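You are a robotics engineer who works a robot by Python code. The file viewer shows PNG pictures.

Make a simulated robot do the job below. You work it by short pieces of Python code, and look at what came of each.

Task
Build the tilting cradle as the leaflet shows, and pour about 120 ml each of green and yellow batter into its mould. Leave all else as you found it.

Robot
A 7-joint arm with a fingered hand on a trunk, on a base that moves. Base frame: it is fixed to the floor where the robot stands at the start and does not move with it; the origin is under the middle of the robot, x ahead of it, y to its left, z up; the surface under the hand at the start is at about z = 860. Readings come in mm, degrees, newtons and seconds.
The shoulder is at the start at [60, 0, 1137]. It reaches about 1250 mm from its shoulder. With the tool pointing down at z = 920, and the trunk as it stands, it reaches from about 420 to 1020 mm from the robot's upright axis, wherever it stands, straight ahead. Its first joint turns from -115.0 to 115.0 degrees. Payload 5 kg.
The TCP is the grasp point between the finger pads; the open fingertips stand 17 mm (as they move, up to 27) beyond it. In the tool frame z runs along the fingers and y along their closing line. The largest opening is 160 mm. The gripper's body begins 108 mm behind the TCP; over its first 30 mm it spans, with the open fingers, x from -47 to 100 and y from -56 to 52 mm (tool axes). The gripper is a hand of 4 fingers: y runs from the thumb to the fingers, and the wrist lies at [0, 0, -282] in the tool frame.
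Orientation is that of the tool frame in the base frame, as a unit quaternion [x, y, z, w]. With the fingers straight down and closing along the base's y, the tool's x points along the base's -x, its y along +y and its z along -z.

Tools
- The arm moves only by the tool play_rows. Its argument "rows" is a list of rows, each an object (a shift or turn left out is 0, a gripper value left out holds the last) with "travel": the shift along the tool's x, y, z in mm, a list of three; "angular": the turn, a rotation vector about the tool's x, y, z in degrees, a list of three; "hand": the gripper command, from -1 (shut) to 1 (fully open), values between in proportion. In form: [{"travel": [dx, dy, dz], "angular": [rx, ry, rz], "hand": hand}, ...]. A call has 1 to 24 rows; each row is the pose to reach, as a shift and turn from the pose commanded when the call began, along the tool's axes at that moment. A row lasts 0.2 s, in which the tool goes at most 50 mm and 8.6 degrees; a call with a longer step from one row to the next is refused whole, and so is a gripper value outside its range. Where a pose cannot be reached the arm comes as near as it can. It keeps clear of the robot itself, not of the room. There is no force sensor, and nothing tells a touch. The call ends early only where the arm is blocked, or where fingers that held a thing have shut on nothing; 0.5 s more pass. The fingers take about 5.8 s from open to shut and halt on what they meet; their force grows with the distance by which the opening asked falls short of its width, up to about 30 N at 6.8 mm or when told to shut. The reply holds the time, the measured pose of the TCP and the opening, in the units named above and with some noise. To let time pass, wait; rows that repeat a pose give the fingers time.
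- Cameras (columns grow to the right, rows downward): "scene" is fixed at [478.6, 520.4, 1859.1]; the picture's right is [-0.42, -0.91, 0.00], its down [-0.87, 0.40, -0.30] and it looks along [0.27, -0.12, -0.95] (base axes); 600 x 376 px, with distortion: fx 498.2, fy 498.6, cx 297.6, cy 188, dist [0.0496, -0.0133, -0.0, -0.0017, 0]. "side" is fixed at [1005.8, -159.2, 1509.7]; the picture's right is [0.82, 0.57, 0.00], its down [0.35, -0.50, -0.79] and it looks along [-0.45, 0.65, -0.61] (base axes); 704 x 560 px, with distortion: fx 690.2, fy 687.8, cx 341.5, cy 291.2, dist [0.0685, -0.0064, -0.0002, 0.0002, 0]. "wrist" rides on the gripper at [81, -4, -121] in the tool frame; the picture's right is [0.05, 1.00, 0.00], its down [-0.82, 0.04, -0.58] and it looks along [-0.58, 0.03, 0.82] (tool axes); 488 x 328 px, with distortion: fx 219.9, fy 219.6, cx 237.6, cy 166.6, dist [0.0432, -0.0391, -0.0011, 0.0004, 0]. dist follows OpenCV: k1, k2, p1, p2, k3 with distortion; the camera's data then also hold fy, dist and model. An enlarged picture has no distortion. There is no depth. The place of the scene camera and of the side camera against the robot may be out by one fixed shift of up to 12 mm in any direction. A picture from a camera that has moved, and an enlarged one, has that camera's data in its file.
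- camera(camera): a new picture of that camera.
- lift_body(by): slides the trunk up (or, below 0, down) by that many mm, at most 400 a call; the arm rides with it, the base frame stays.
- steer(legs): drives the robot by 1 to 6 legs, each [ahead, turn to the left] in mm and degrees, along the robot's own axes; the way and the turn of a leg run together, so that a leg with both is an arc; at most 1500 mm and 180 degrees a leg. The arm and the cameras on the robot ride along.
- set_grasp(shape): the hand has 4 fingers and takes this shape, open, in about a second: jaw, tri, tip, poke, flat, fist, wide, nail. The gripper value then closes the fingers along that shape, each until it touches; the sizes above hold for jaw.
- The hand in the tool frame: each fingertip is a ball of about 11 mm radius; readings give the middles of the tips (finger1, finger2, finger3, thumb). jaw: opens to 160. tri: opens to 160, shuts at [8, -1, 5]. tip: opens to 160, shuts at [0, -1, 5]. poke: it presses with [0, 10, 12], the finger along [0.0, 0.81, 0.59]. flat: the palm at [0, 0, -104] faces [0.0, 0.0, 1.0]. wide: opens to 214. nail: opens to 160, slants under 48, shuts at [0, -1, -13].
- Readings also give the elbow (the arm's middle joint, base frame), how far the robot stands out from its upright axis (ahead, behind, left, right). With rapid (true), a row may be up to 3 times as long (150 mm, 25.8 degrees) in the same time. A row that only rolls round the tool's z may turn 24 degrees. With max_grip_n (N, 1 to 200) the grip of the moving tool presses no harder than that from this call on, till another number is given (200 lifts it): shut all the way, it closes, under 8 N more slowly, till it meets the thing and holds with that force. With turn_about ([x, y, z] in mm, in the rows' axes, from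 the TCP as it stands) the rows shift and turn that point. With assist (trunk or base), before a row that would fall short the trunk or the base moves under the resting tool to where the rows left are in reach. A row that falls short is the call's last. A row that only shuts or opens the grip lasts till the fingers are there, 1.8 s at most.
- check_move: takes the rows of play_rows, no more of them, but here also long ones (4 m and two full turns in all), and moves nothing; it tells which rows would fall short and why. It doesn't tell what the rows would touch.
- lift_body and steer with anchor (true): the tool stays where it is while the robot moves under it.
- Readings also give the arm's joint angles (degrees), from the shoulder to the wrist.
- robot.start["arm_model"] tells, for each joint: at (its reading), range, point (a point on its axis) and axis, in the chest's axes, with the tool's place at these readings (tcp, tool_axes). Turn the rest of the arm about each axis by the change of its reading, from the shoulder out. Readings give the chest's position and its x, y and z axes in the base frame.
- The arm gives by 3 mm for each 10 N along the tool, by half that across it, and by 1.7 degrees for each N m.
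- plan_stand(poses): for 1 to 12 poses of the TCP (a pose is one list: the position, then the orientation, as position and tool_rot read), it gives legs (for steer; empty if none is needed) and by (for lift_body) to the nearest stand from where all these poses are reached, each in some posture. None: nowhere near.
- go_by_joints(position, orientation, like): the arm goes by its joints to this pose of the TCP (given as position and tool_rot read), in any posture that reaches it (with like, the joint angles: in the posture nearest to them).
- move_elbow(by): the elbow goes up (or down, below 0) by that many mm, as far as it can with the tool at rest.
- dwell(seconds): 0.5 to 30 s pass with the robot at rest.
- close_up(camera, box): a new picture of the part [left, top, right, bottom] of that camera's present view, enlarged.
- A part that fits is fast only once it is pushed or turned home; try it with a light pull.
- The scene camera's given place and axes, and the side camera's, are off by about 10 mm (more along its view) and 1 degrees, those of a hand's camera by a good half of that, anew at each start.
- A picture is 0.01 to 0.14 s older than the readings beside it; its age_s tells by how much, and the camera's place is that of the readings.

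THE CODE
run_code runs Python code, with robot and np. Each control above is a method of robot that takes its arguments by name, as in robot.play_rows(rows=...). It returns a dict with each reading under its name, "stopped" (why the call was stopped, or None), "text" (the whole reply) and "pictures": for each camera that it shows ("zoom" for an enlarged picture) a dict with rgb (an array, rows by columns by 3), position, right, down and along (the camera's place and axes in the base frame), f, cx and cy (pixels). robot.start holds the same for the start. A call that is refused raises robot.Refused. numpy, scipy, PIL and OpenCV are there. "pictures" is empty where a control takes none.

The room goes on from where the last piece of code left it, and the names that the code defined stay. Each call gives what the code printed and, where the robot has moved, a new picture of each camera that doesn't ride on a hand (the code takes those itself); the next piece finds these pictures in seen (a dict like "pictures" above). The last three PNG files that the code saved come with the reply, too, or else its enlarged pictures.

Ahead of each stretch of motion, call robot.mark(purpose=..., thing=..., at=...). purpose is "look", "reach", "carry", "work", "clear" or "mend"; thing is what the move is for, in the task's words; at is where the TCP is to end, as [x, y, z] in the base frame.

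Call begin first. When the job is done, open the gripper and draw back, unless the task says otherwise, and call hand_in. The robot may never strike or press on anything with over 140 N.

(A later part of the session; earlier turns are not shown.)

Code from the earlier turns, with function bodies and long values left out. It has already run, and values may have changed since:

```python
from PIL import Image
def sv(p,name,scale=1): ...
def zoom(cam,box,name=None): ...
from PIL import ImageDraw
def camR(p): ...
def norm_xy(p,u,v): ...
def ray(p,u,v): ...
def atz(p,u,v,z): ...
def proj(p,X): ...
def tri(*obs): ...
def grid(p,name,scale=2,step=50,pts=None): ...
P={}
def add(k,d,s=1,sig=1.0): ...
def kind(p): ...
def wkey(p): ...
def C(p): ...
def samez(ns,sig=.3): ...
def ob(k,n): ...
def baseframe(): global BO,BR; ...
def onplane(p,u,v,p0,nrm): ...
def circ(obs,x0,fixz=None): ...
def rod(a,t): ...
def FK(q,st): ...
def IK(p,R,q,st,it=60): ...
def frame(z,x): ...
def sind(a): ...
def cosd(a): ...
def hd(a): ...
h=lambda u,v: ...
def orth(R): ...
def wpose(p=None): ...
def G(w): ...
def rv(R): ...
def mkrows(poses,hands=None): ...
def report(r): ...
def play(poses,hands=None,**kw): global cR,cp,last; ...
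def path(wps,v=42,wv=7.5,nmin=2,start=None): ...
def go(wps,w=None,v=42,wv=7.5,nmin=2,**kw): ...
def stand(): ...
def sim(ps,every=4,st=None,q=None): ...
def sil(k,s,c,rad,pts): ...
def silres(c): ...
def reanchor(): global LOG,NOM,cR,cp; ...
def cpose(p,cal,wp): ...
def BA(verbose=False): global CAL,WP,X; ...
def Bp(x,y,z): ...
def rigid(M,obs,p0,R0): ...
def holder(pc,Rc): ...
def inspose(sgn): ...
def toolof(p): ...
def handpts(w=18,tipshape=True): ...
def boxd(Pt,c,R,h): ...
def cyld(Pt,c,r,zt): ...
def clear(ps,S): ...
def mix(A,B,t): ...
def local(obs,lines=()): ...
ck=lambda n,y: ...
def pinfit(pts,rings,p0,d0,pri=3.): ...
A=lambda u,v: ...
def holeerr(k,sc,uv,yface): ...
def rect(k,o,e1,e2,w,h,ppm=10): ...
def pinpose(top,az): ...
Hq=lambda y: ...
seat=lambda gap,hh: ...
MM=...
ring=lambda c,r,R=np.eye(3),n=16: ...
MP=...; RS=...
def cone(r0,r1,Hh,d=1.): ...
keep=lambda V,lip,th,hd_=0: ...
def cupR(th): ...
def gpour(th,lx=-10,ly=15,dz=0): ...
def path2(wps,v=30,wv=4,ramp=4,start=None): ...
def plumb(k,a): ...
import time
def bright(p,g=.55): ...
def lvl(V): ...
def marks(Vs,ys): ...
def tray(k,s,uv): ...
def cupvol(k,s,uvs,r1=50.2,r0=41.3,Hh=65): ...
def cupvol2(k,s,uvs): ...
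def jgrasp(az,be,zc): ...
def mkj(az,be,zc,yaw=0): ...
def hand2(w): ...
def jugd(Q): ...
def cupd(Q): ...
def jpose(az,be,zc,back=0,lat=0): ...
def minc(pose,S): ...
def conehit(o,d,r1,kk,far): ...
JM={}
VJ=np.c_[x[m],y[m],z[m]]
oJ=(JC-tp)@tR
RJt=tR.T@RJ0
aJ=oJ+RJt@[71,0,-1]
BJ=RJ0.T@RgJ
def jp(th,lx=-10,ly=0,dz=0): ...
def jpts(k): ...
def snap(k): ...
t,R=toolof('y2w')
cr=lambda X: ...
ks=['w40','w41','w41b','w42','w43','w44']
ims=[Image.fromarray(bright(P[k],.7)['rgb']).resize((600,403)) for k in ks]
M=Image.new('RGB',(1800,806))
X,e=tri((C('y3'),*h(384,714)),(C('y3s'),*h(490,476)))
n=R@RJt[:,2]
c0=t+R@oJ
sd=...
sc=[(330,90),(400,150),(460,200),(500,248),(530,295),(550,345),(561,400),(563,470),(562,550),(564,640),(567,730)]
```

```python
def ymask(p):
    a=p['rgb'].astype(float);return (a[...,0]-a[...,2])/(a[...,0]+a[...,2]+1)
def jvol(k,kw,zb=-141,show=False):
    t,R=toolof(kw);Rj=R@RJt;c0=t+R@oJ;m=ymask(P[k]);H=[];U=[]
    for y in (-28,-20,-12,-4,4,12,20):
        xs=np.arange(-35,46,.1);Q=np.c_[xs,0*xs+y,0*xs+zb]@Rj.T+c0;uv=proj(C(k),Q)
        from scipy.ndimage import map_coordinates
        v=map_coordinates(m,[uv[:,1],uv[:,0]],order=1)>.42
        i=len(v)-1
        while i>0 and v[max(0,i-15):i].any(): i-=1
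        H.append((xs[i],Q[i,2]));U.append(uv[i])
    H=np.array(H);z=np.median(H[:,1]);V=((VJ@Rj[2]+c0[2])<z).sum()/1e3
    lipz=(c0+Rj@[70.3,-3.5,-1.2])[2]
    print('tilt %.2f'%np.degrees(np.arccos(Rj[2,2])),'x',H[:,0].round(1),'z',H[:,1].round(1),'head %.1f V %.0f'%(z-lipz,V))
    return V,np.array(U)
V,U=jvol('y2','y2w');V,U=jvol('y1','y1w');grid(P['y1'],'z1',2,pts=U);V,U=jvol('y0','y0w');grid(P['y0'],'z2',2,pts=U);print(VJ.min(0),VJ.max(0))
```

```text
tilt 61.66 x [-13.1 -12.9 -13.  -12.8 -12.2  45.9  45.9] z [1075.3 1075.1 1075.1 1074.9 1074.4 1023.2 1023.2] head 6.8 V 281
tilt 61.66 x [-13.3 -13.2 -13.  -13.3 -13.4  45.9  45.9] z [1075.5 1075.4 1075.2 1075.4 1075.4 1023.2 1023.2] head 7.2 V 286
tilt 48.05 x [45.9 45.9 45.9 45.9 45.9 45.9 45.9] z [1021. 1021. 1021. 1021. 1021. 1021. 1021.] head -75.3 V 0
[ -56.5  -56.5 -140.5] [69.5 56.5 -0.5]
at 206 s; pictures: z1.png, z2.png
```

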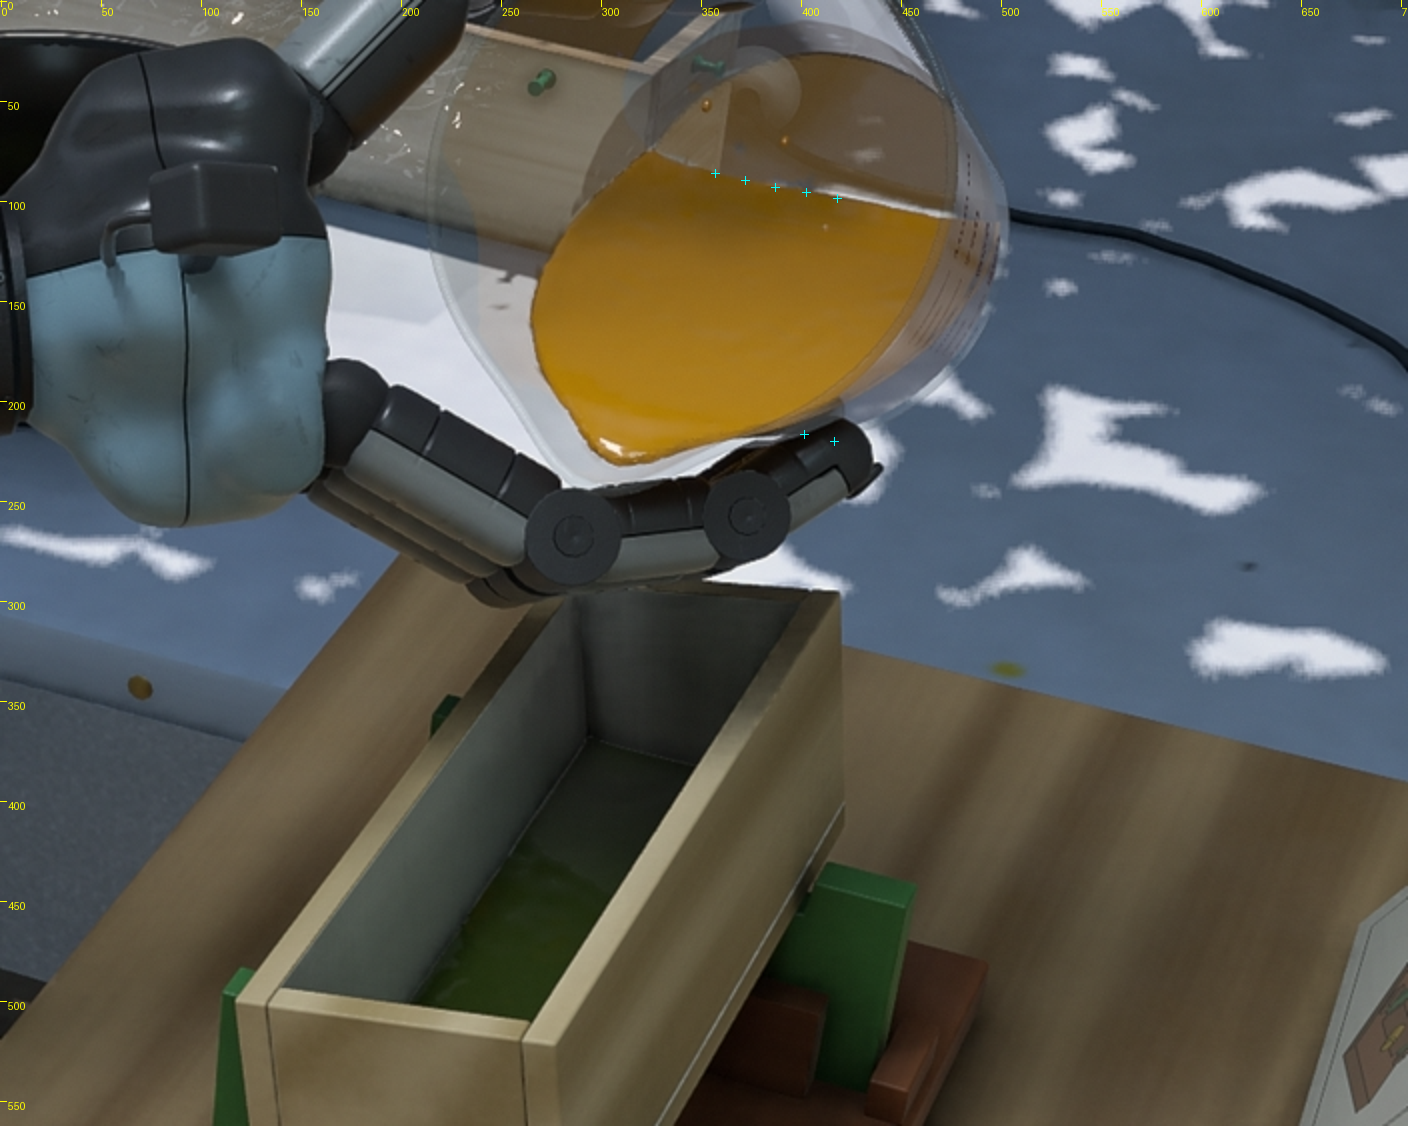

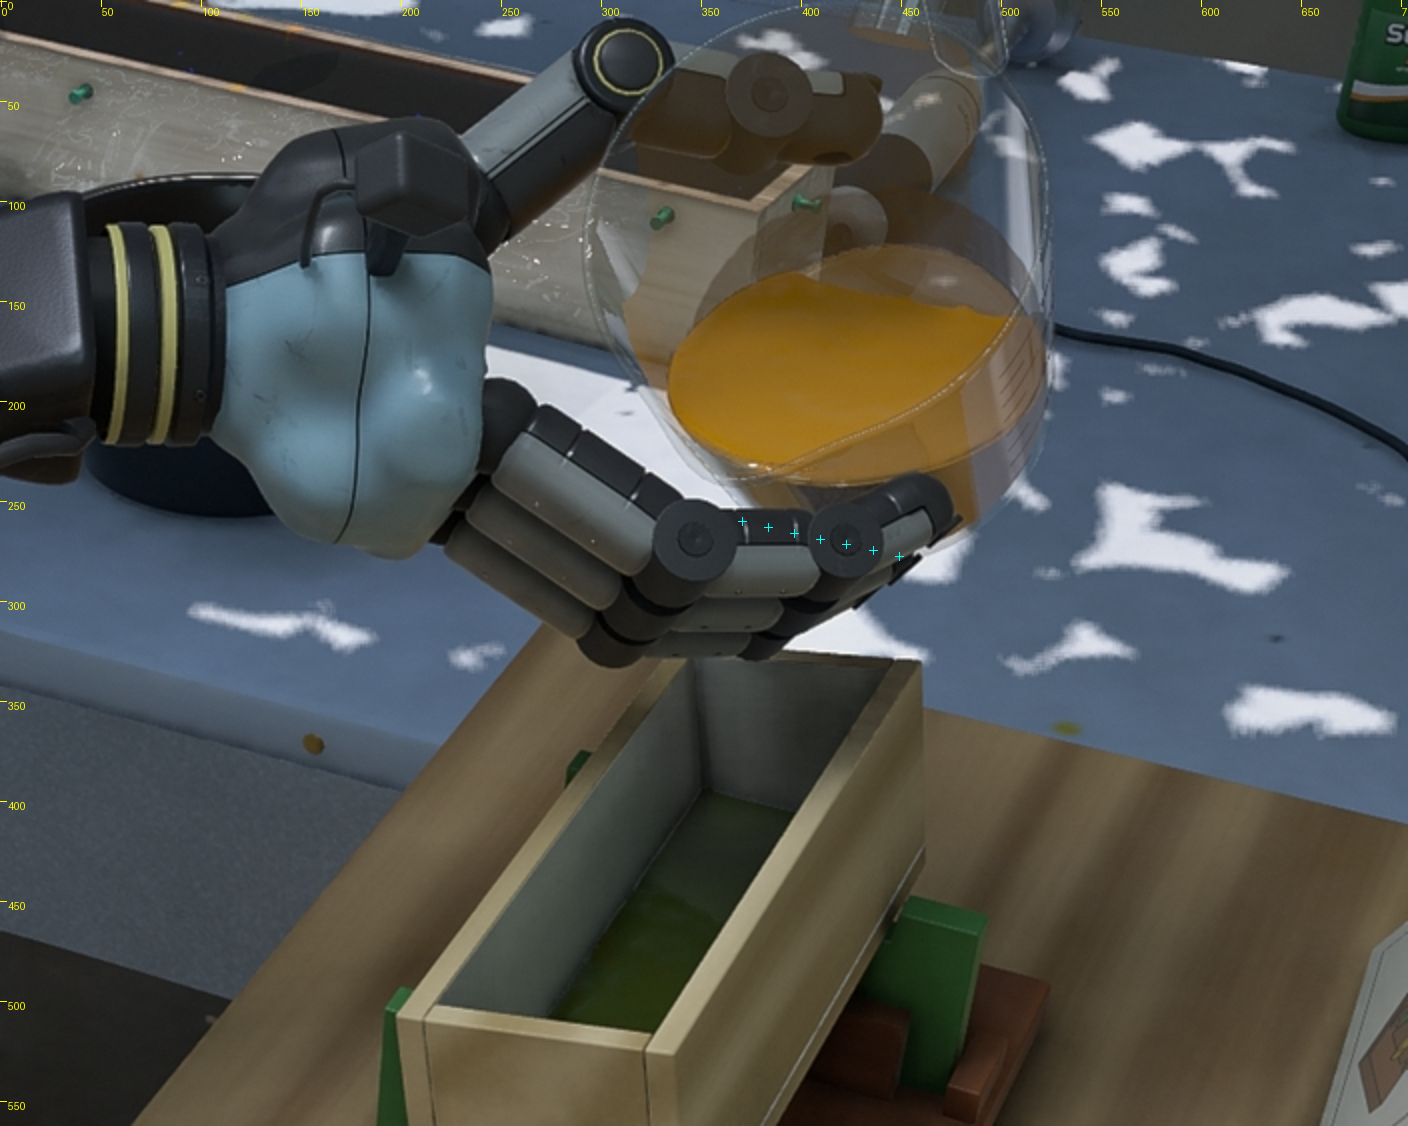

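```python
def jvol(k,kw,zb=-141):
    from scipy.ndimage import map_coordinates
    t,R=toolof(kw);Rj=R@RJt;c0=t+R@oJ;m=ymask(P[k]);H=[];U=[]
    for y in (-24,-18,-12,-6,0,6,12):
        xs=np.arange(-20,46,.1);Q=np.c_[xs,0*xs+y,0*xs+zb]@Rj.T+c0;uv=proj(C(k),Q)
        v=map_coordinates(m,[uv[:,1],uv[:,0]],order=1)>.42
        i=0
        while i<len(v)-1 and not v[i:i+60].all(): i+=1
        H.append((xs[i],Q[i,2]));U.append(uv[i])
    H=np.array(H);z=np.median(H[:,1]);V=((VJ@Rj[2]+c0[2])<z).sum()/1e3
    lipz=(c0+Rj@[70.3,-3.5,-1.2])[2]
    print('tilt %.2f'%np.degrees(np.arccos(Rj[2,2])),'x',H[:,0].round(1),'z %.1f head %.1f V %.0f'%(z,z-lipz,V))
    return V,np.array(U)
def snap(k):
    P[k]=zoom('side',[400,110,610,278]);P[k+'s']=zoom('scene',[110,195,270,295]);P[k+'w']=robot.camera(camera='wrist')['pictures']['wrist']
    V,U=jvol(k,k+'w');grid(bright(P[k],.75),'z1',2,pts=np.r_[U,proj(C(k),marks([120,180,240],[101.8]))]);grid(P[k+'s'],'z2',1)
    return V
play([jp(t,dz=6) for t in (62.4,63,63.6,64.2,64.7,65)])
snap('y4')
```

```text
t 207.3 stop None cmd [ 670.36  696.89 1091.53] read-cmd [ 0.54 -0.69 -0.23] [ 0.1   0.15 -0.17] cam-cmd [ 1.57  0.03 -0.05] [-0.01  0.18 -0.19]
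  w 97.4 tips [[29.2, 60.1, 5.9], [-0.1, 61.3, 6.2], [-31.1, 59.1, 6.4], [0.0, -65.3, 3.8]] q [30.1, 52.8, 36.7, 107.7, 1.4, -71.9, 119.3] chest z 1136.6
tilt 65.17 x [-12.5 -12.5 -12.5 -12.6 -12.1 -12.1 -12.4] z 1080.5 head 16.5 V 335
at 207 s; pictures: scene, side, z1.png, z2.png
```

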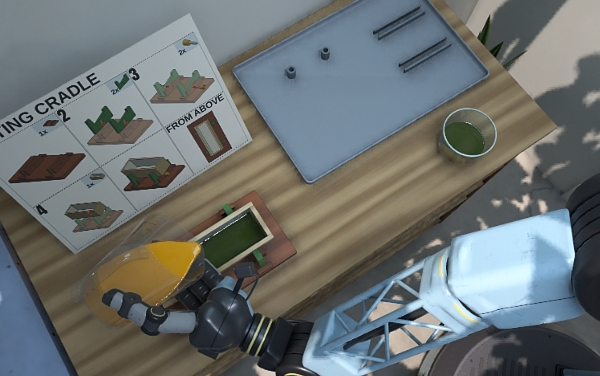

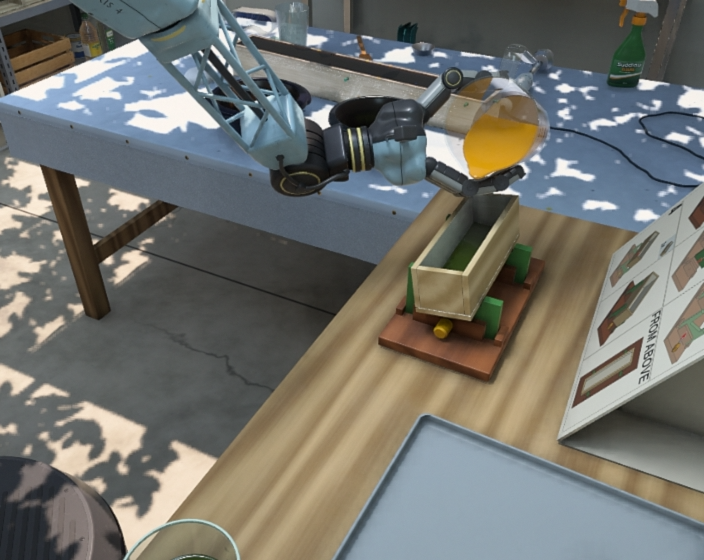

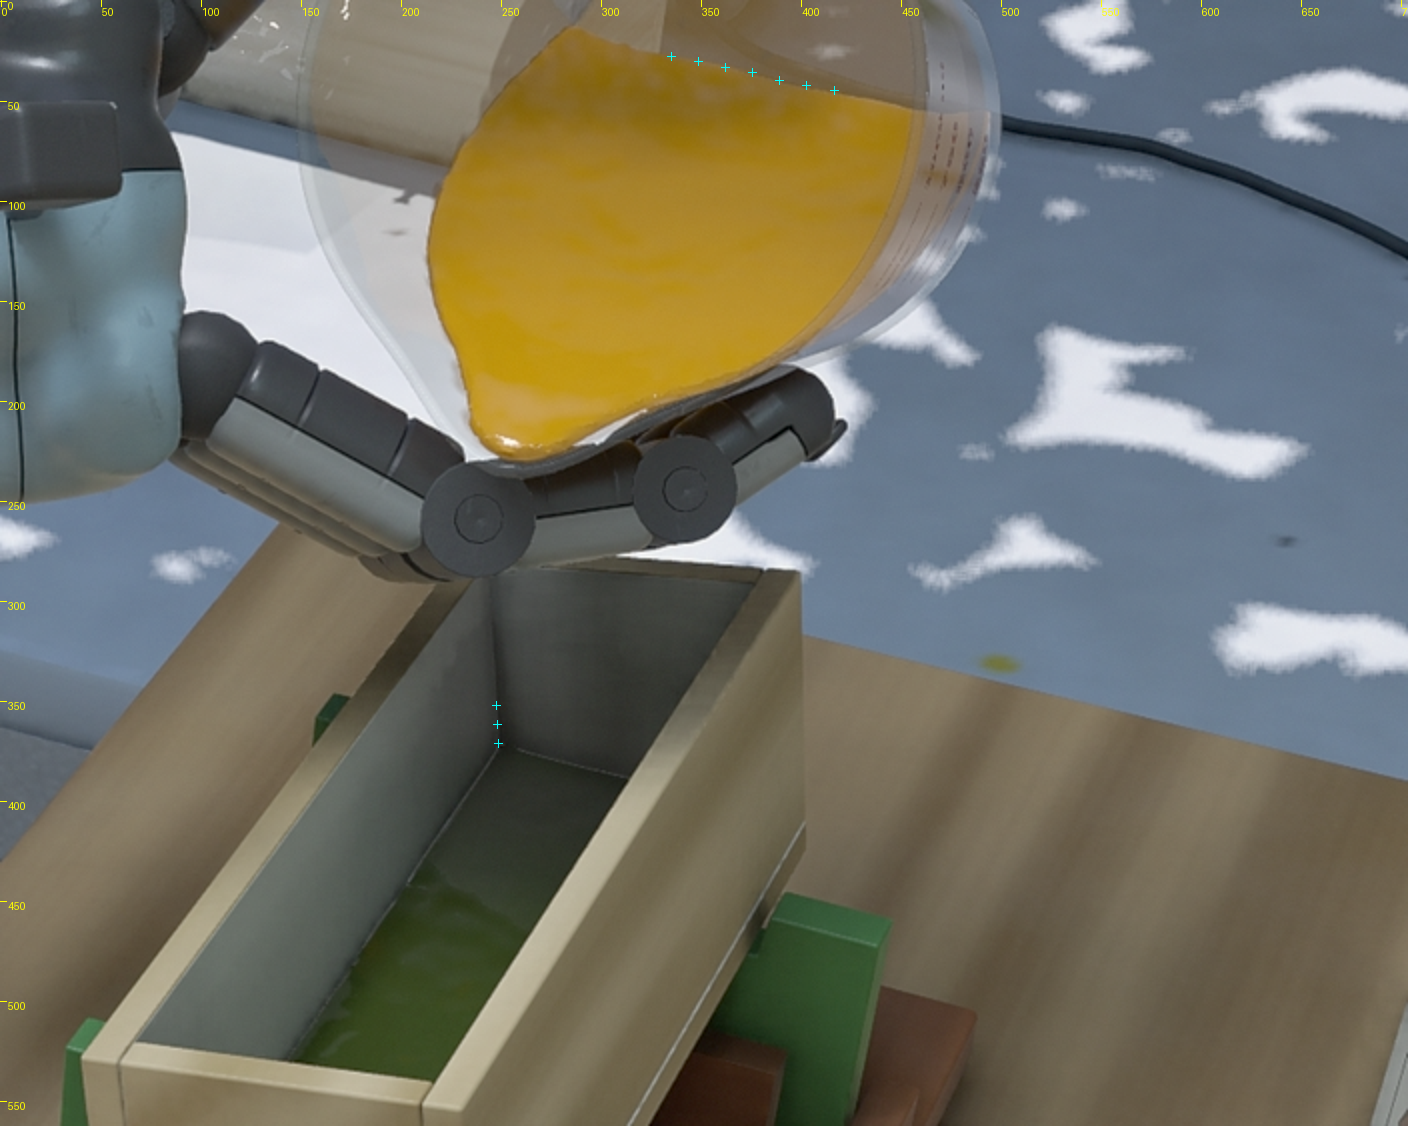

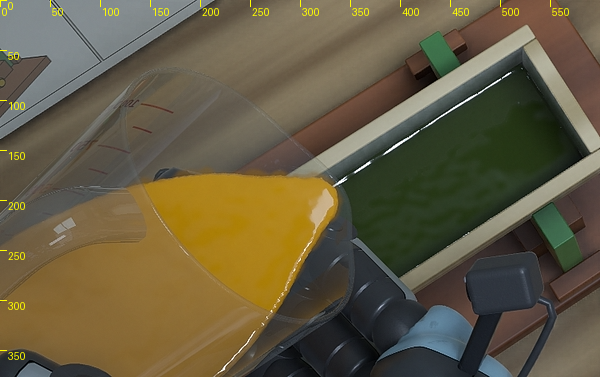

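```python
snap('y5');time.sleep(2);snap('y6');print(robot.camera(camera='wrist')['text'][:30])
```

```text
tilt 65.17 x [-12.5 -12.5 -12.5 -12.6 -12.1 -12.1 -12.4] z 1080.5 head 16.5 V 335
tilt 65.17 x [-12.5 -12.5 -12.5 -12.6 -12.1 -12.  -12.4] z 1080.5 head 16.5 V 335
taken
at 207 s; pictures: z1.png, z2.png
```

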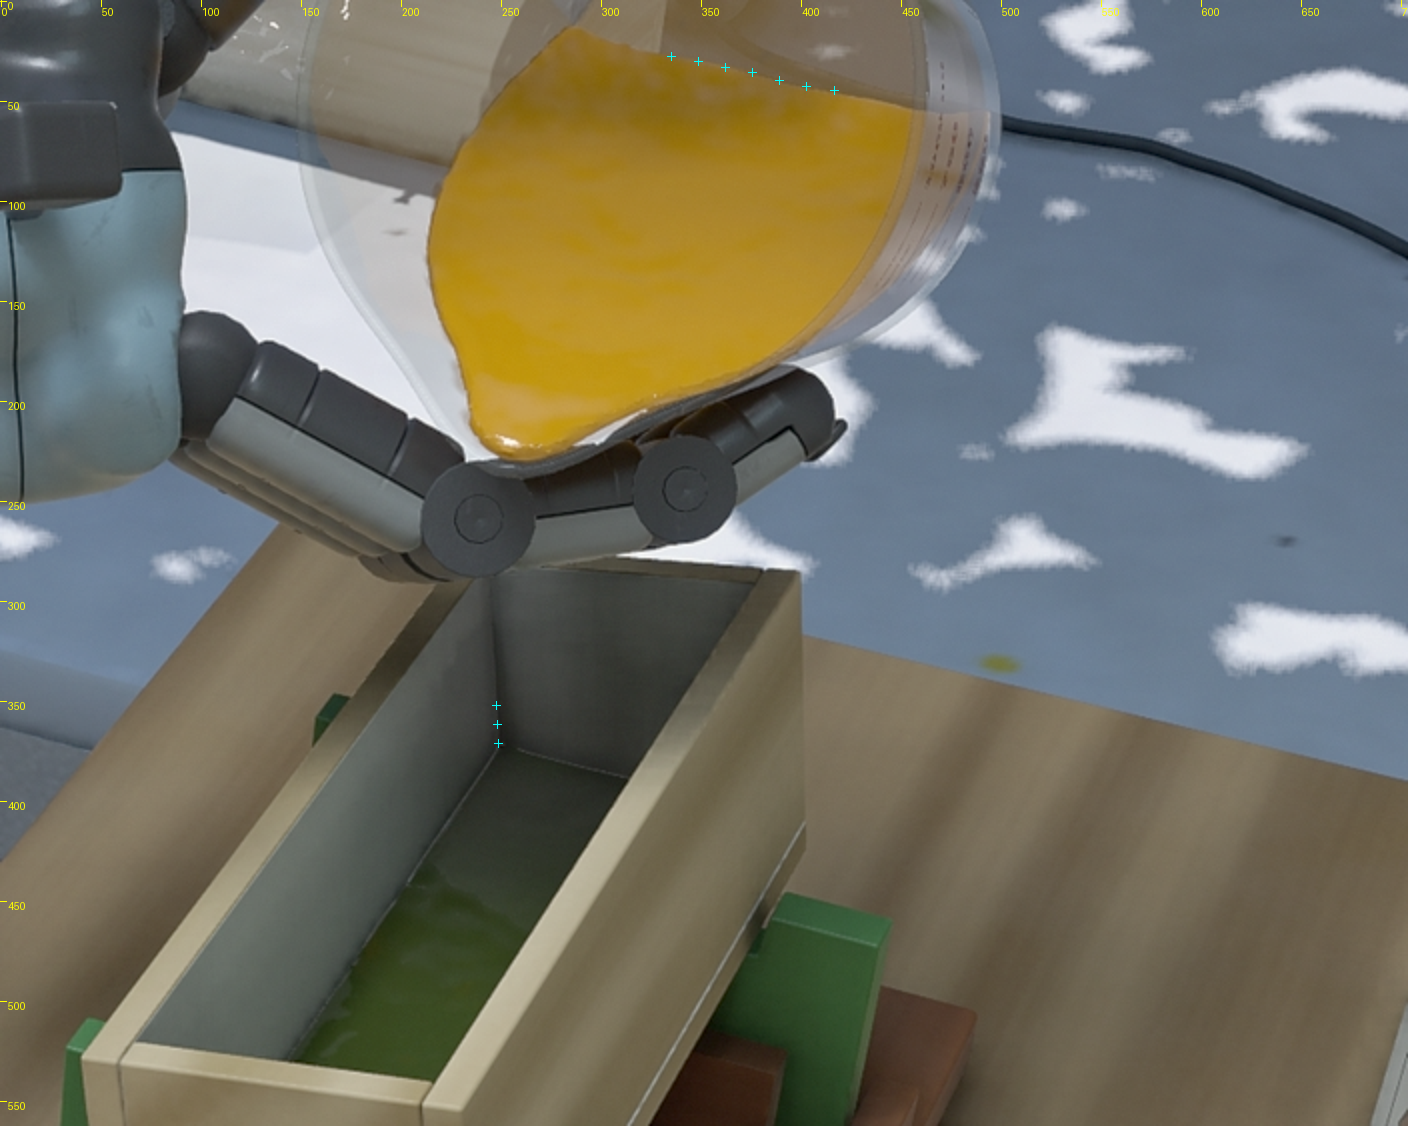

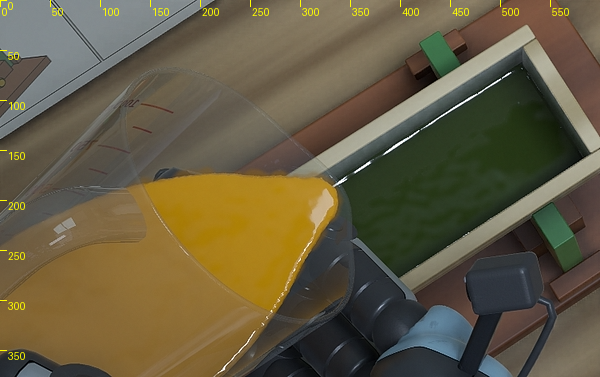

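```python
play([jp(t,dz=6) for t in (65.3,65.7,66.1,66.5,66.8,67)])
snap('y7')
```

```text
t 209.0 stop None cmd [ 670.5   695.86 1092.09] read-cmd [ 0.8  -1.36  0.31] [ 0.05  0.14 -0.28] cam-cmd [-0.85 -1.19  1.34] [ 0.03  0.13 -0.11]
  w 97.4 tips [[29.2, 60.1, 5.9], [-0.1, 61.3, 6.2], [-31.1, 59.1, 6.4], [0.0, -65.3, 3.8]] q [30.5, 53.4, 37.1, 107.7, 0.7, -73.2, 120.7] chest z 1136.6
tilt 67.20 x [-11.3 -12.  -12.1 -11.8 -11.2 -10.2 -11.1] z 1083.4 head 21.2 V 356
at 209 s; pictures: scene, side, z1.png, z2.png
```

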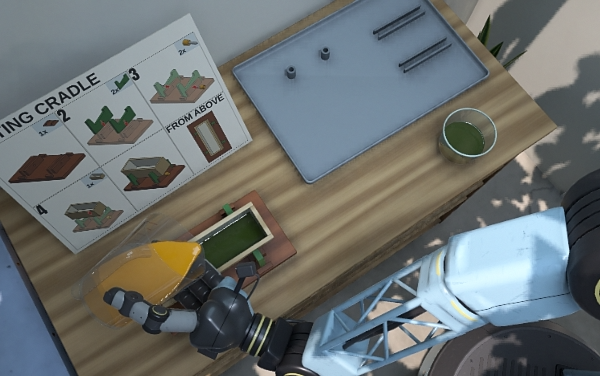

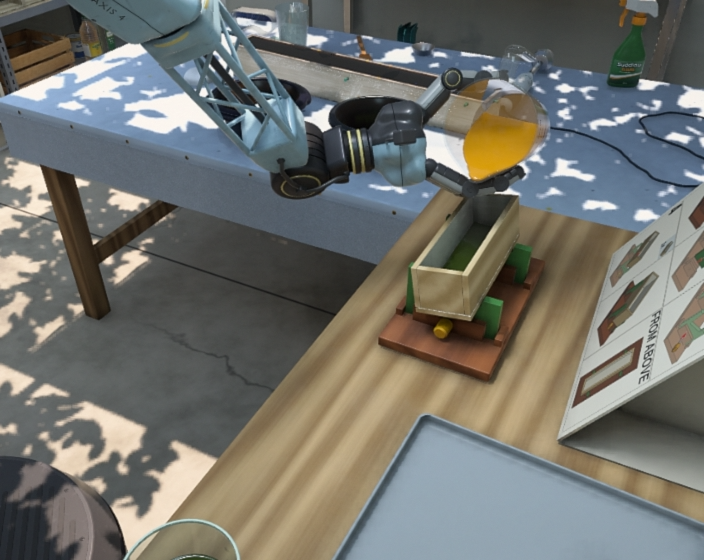

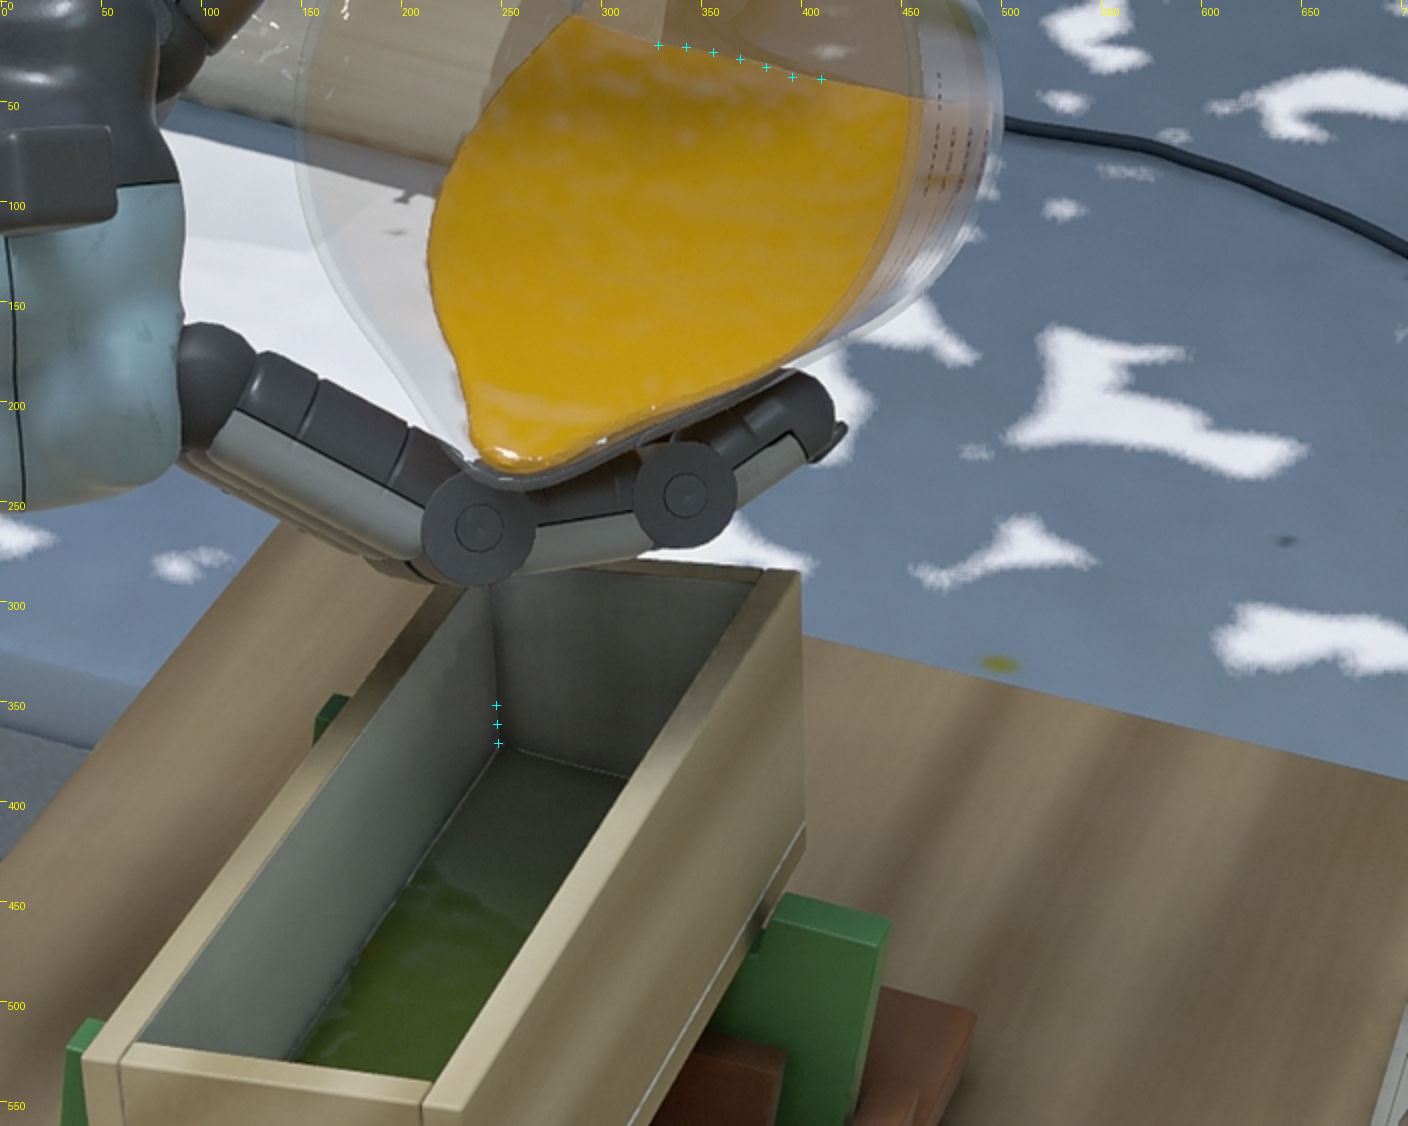

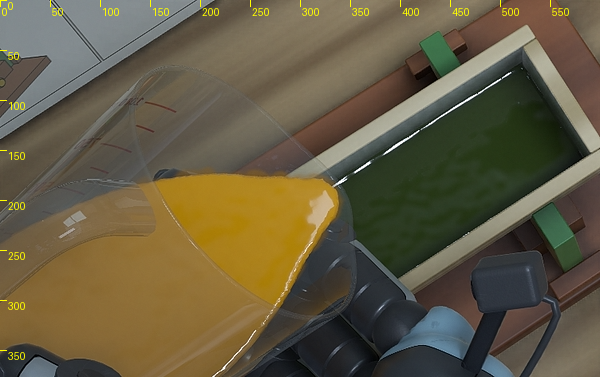

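```python
time.sleep(1.5);snap('y8');grid(P['y8w'],'z3',2)
```

```text
tilt 67.20 x [-11.3 -12.  -12.1 -11.8 -11.2 -10.2 -11.1] z 1083.4 head 21.2 V 356
at 209 s; pictures: z1.png, z2.png, z3.png
```

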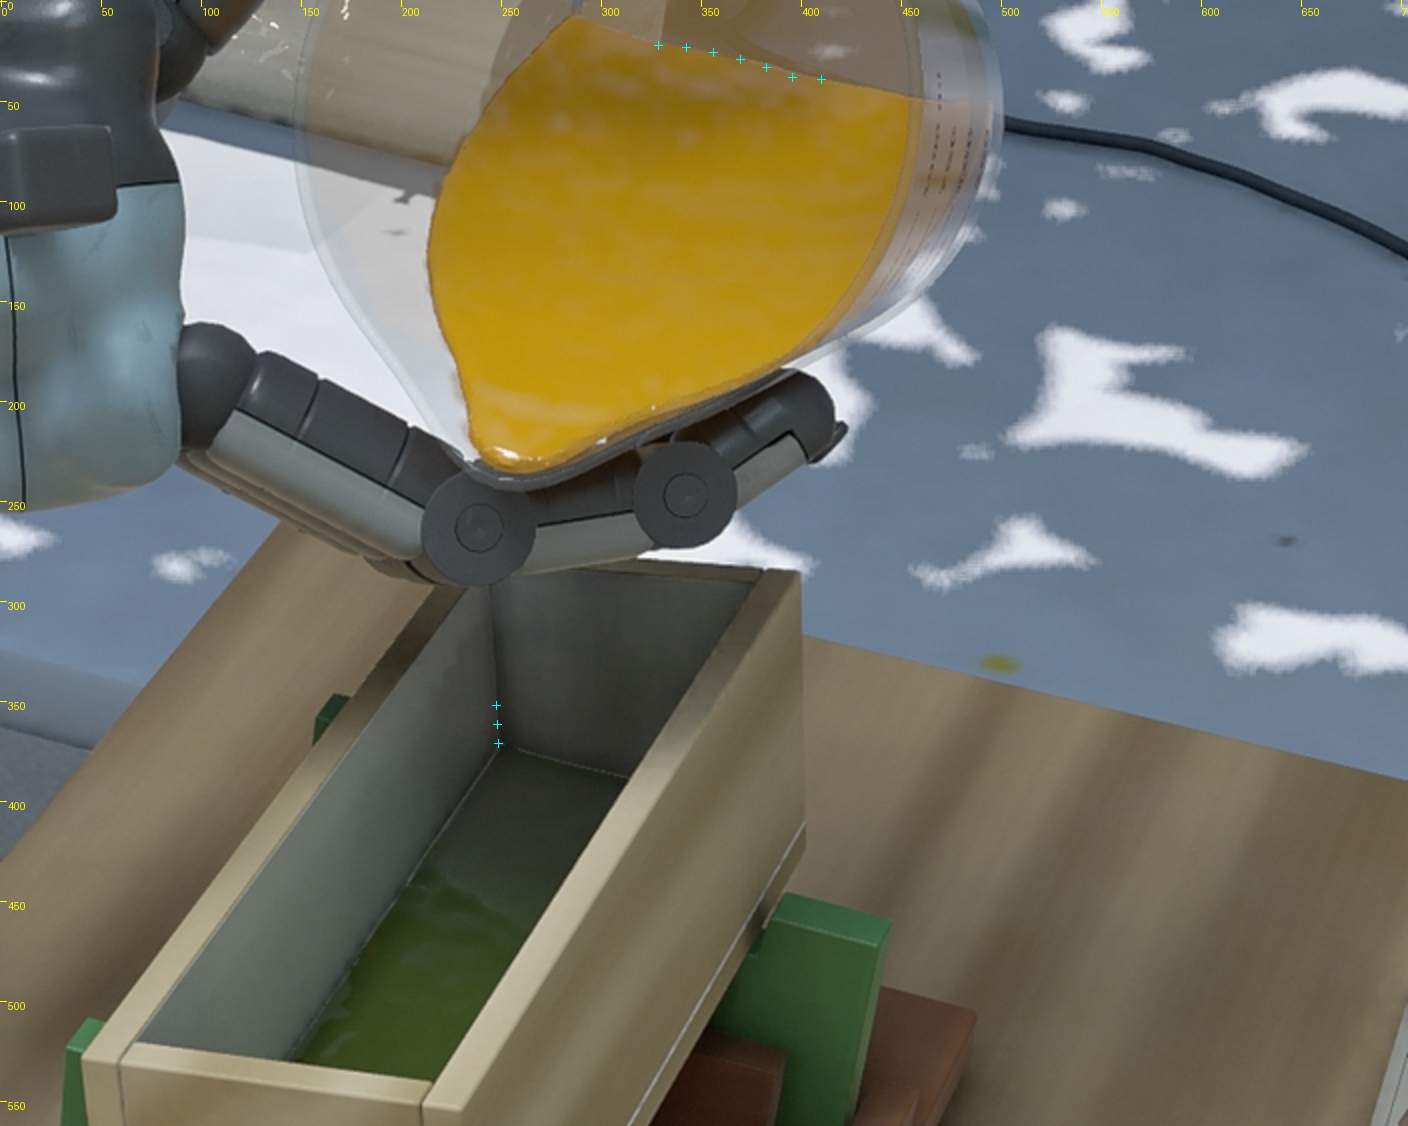

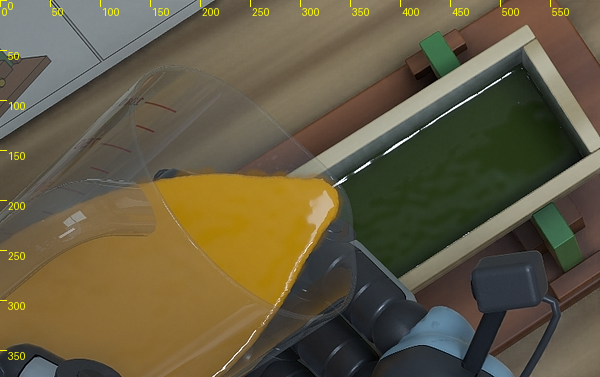

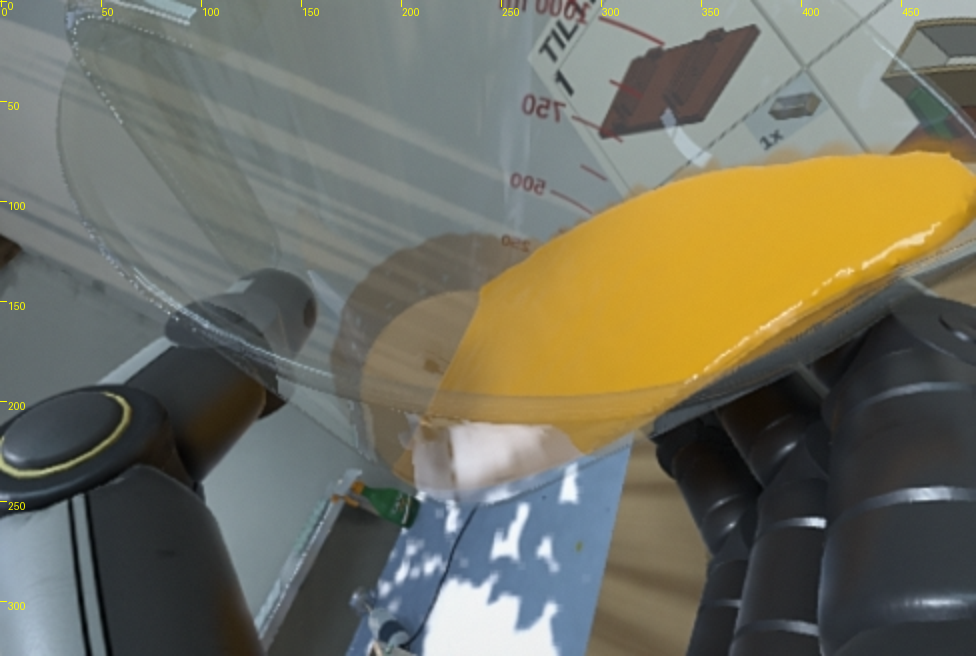

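```python
play([jp(t,dz=6) for t in (67.3,67.7,68.1,68.5,68.8,69)])
snap('y9')
```

```text
t 210.3 stop None cmd [ 670.65  694.7  1092.56] read-cmd [ 0.35  0.5  -1.36] [-0.03  0.18 -0.19] cam-cmd [ 1.83  0.36 -0.6 ] [-0.27  0.17 -0.31]
  w 97.4 tips [[29.2, 60.1, 5.9], [-0.1, 61.3, 6.2], [-31.1, 59.1, 6.4], [0.0, -65.3, 3.8]] q [30.7, 54.2, 37.5, 107.5, 0.0, -74.5, 121.8] chest z 1136.6
tilt 68.91 x [-3.1 -2.8 -2.6 -2.7 -2.7 -2.6 -2.8] z 1075.5 head 17.8 V 275
at 211 s; pictures: scene, side, z1.png, z2.png
```

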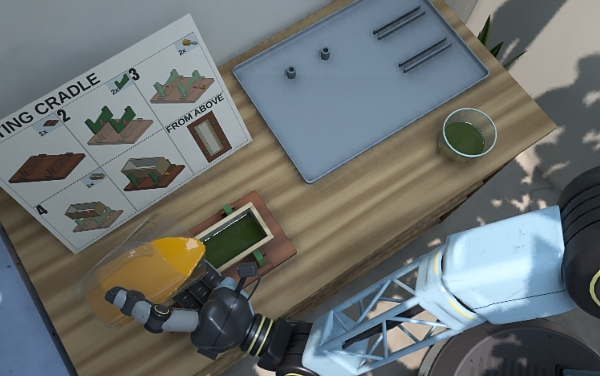

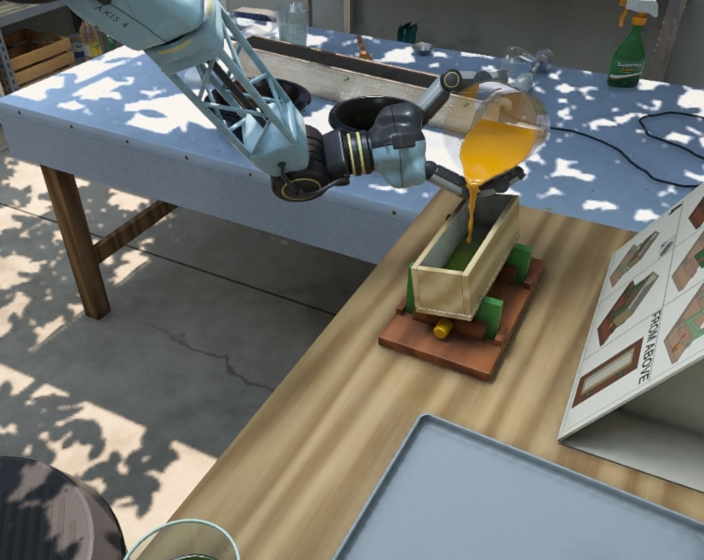

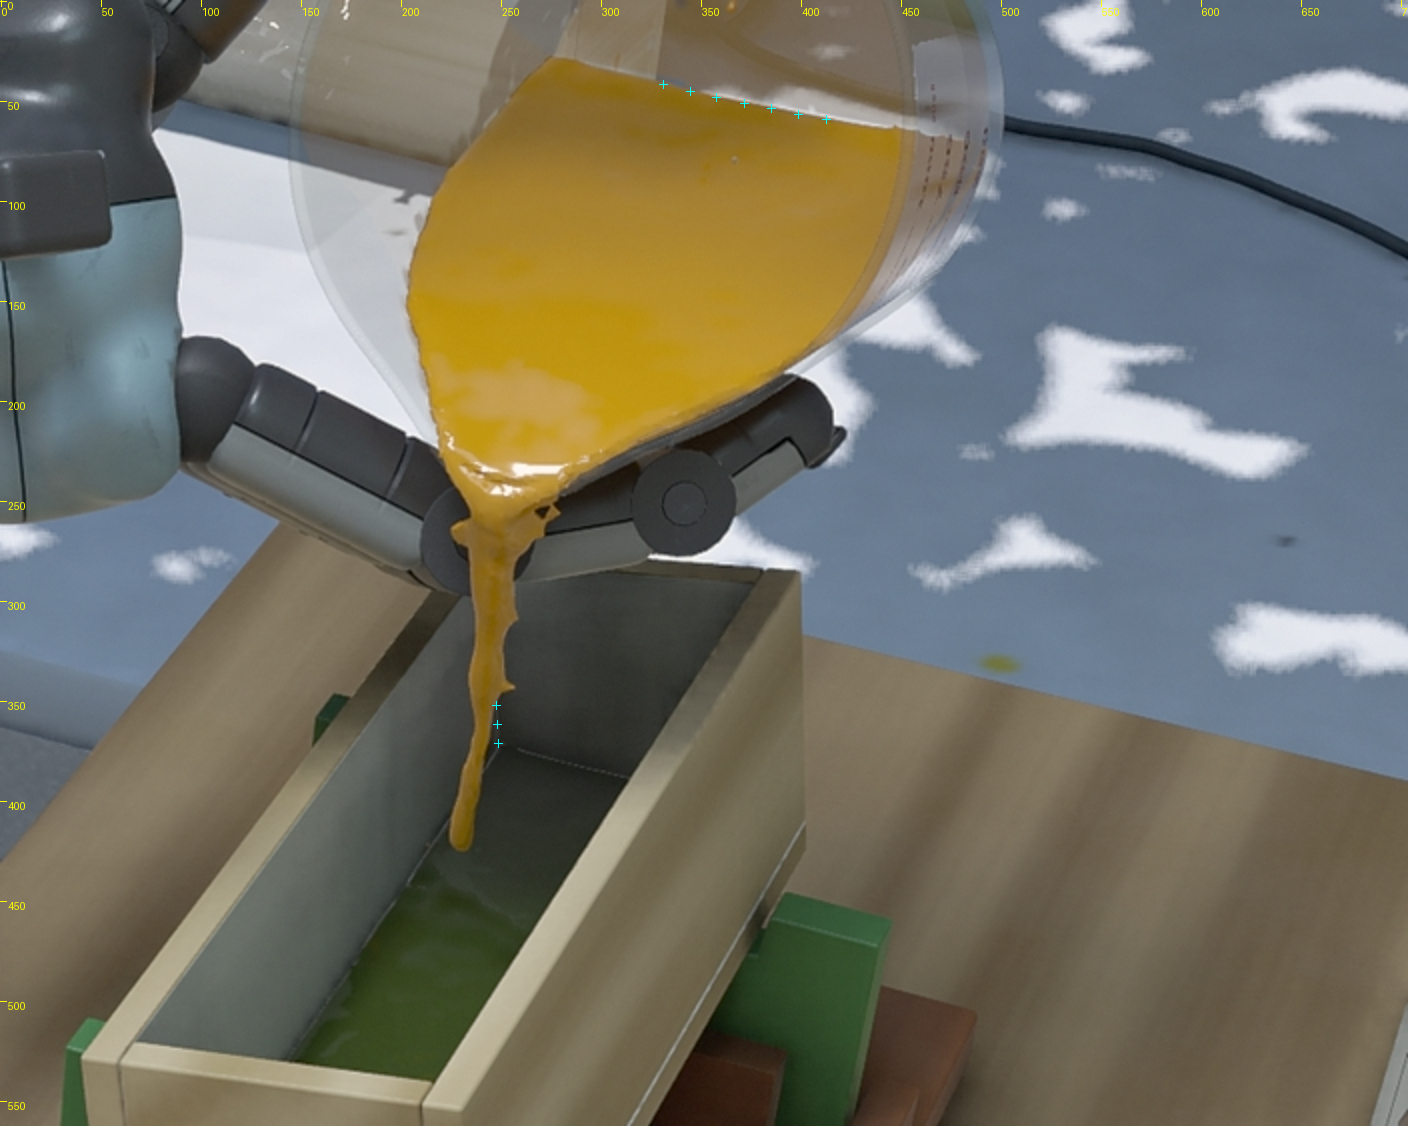

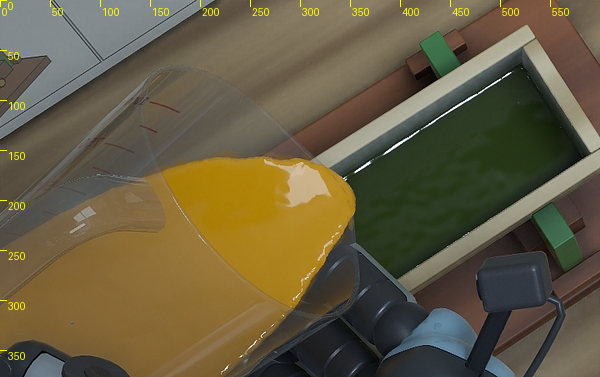

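```python
thn=69
def right_now():
    global thn
    play([jp(t,dz=6) for t in (thn-1.5,thn-4,thn-7,thn-10,thn-12.5,thn-14)]);thn-=14
ims=[]
for i in range(6):
    k='ya%d'%i;P[k]=zoom('side',[400,110,610,278]);V,U=jvol(k,'y9w');ims.append(k)
    if V<185: right_now();break
    time.sleep(.3)
def sheet(ks,name='z1',box=(130,0,510,563)):
    w_,h_=box[2]-box[0],box[3]-box[1];n=min(len(ks),4)
    M=Image.new('RGB',(w_*n,h_*((len(ks)+n-1)//n)))
    for i,k in enumerate(ks):
        im=Image.fromarray(bright(P[k],.75)['rgb']);d=ImageDraw.Draw(im)
        for u,v in proj(C(k),marks([120,180,240],[101.8])): d.line([(u-3,v),(u+3,v)],fill=(0,255,255))
        M.paste(im.crop(box),((i%n)*w_,(i//n)*h_))
    M.save(name+'.png')
sheet(ims)
```

```text
tilt 68.91 x [ 0.9  1.  -0.2 -0.6 -0.2  0.2  1. ] z 1072.8 head 15.0 V 240
tilt 68.91 x [1.3 1.3 0.5 0.2 0.7 1.5 1.1] z 1071.9 head 14.2 V 229
tilt 68.91 x [1.4 1.4 1.5 1.3 1.1 0.8 1. ] z 1071.8 head 14.1 V 228
tilt 68.91 x [1.5 1.7 1.8 2.  1.7 1.3 1.2] z 1071.5 head 13.8 V 224
tilt 68.91 x [2.  2.2 2.2 2.  1.9 1.9 1.5] z 1071.2 head 13.4 V 220
tilt 68.91 x [2.2 2.3 2.2 2.2 2.  1.9 2. ] z 1071.1 head 13.3 V 219
at 216 s; pictures: z1.png
```

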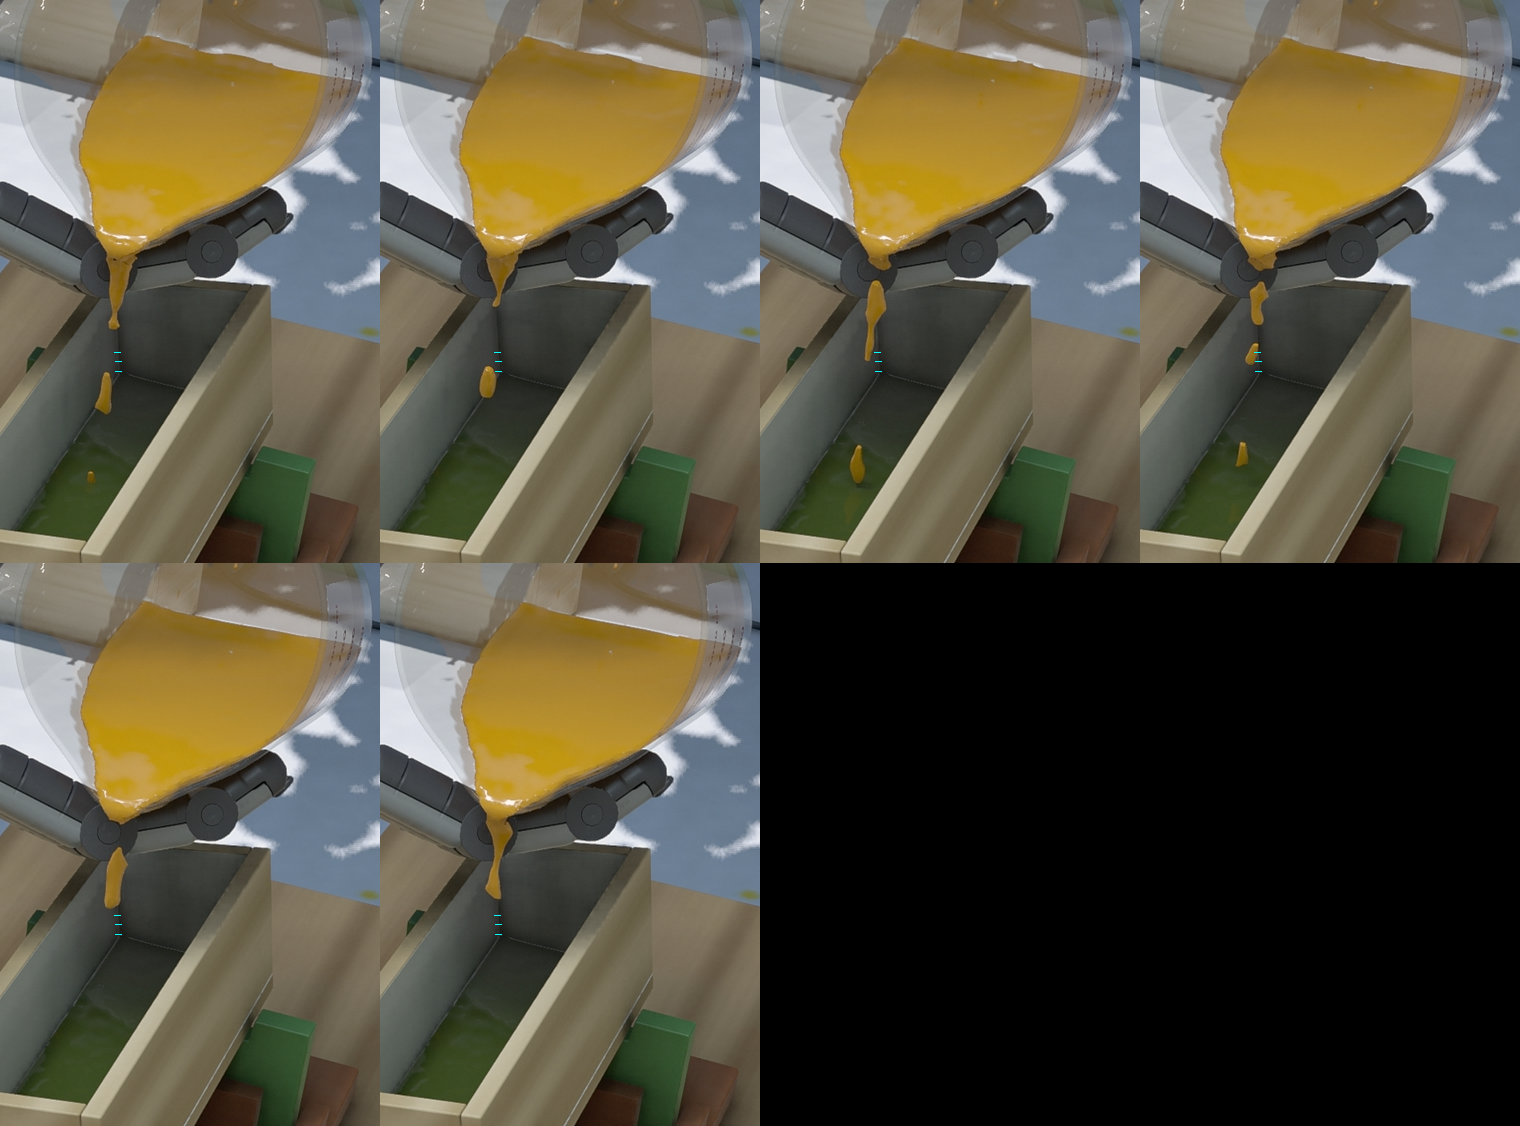

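```python
P['yb']=zoom('side',[420,170,538,279]); P['ybs']=zoom('scene',[150,185,310,315]);P['ybf']=zoom('side',[340,110,620,400])
P['ybk']=zoom('side',[400,110,610,278]);P['ybw']=robot.camera(camera='wrist')['pictures']['wrist']
jvol('ybk','y9w')
grid(bright(P['yb'],.7),'z1',2,pts=proj(C('yb'),marks([120,180,240],[30,101.8])));grid(bright(P['ybs'],.7),'z2',2);grid(P['ybf'],'z3',2)
```

```text
tilt 68.91 x [3.  3.4 3.9 3.7 2.8 2.5 2.4] z 1070.4 head 12.6 V 210
at 220 s; pictures: z1.png, z2.png, z3.png
```

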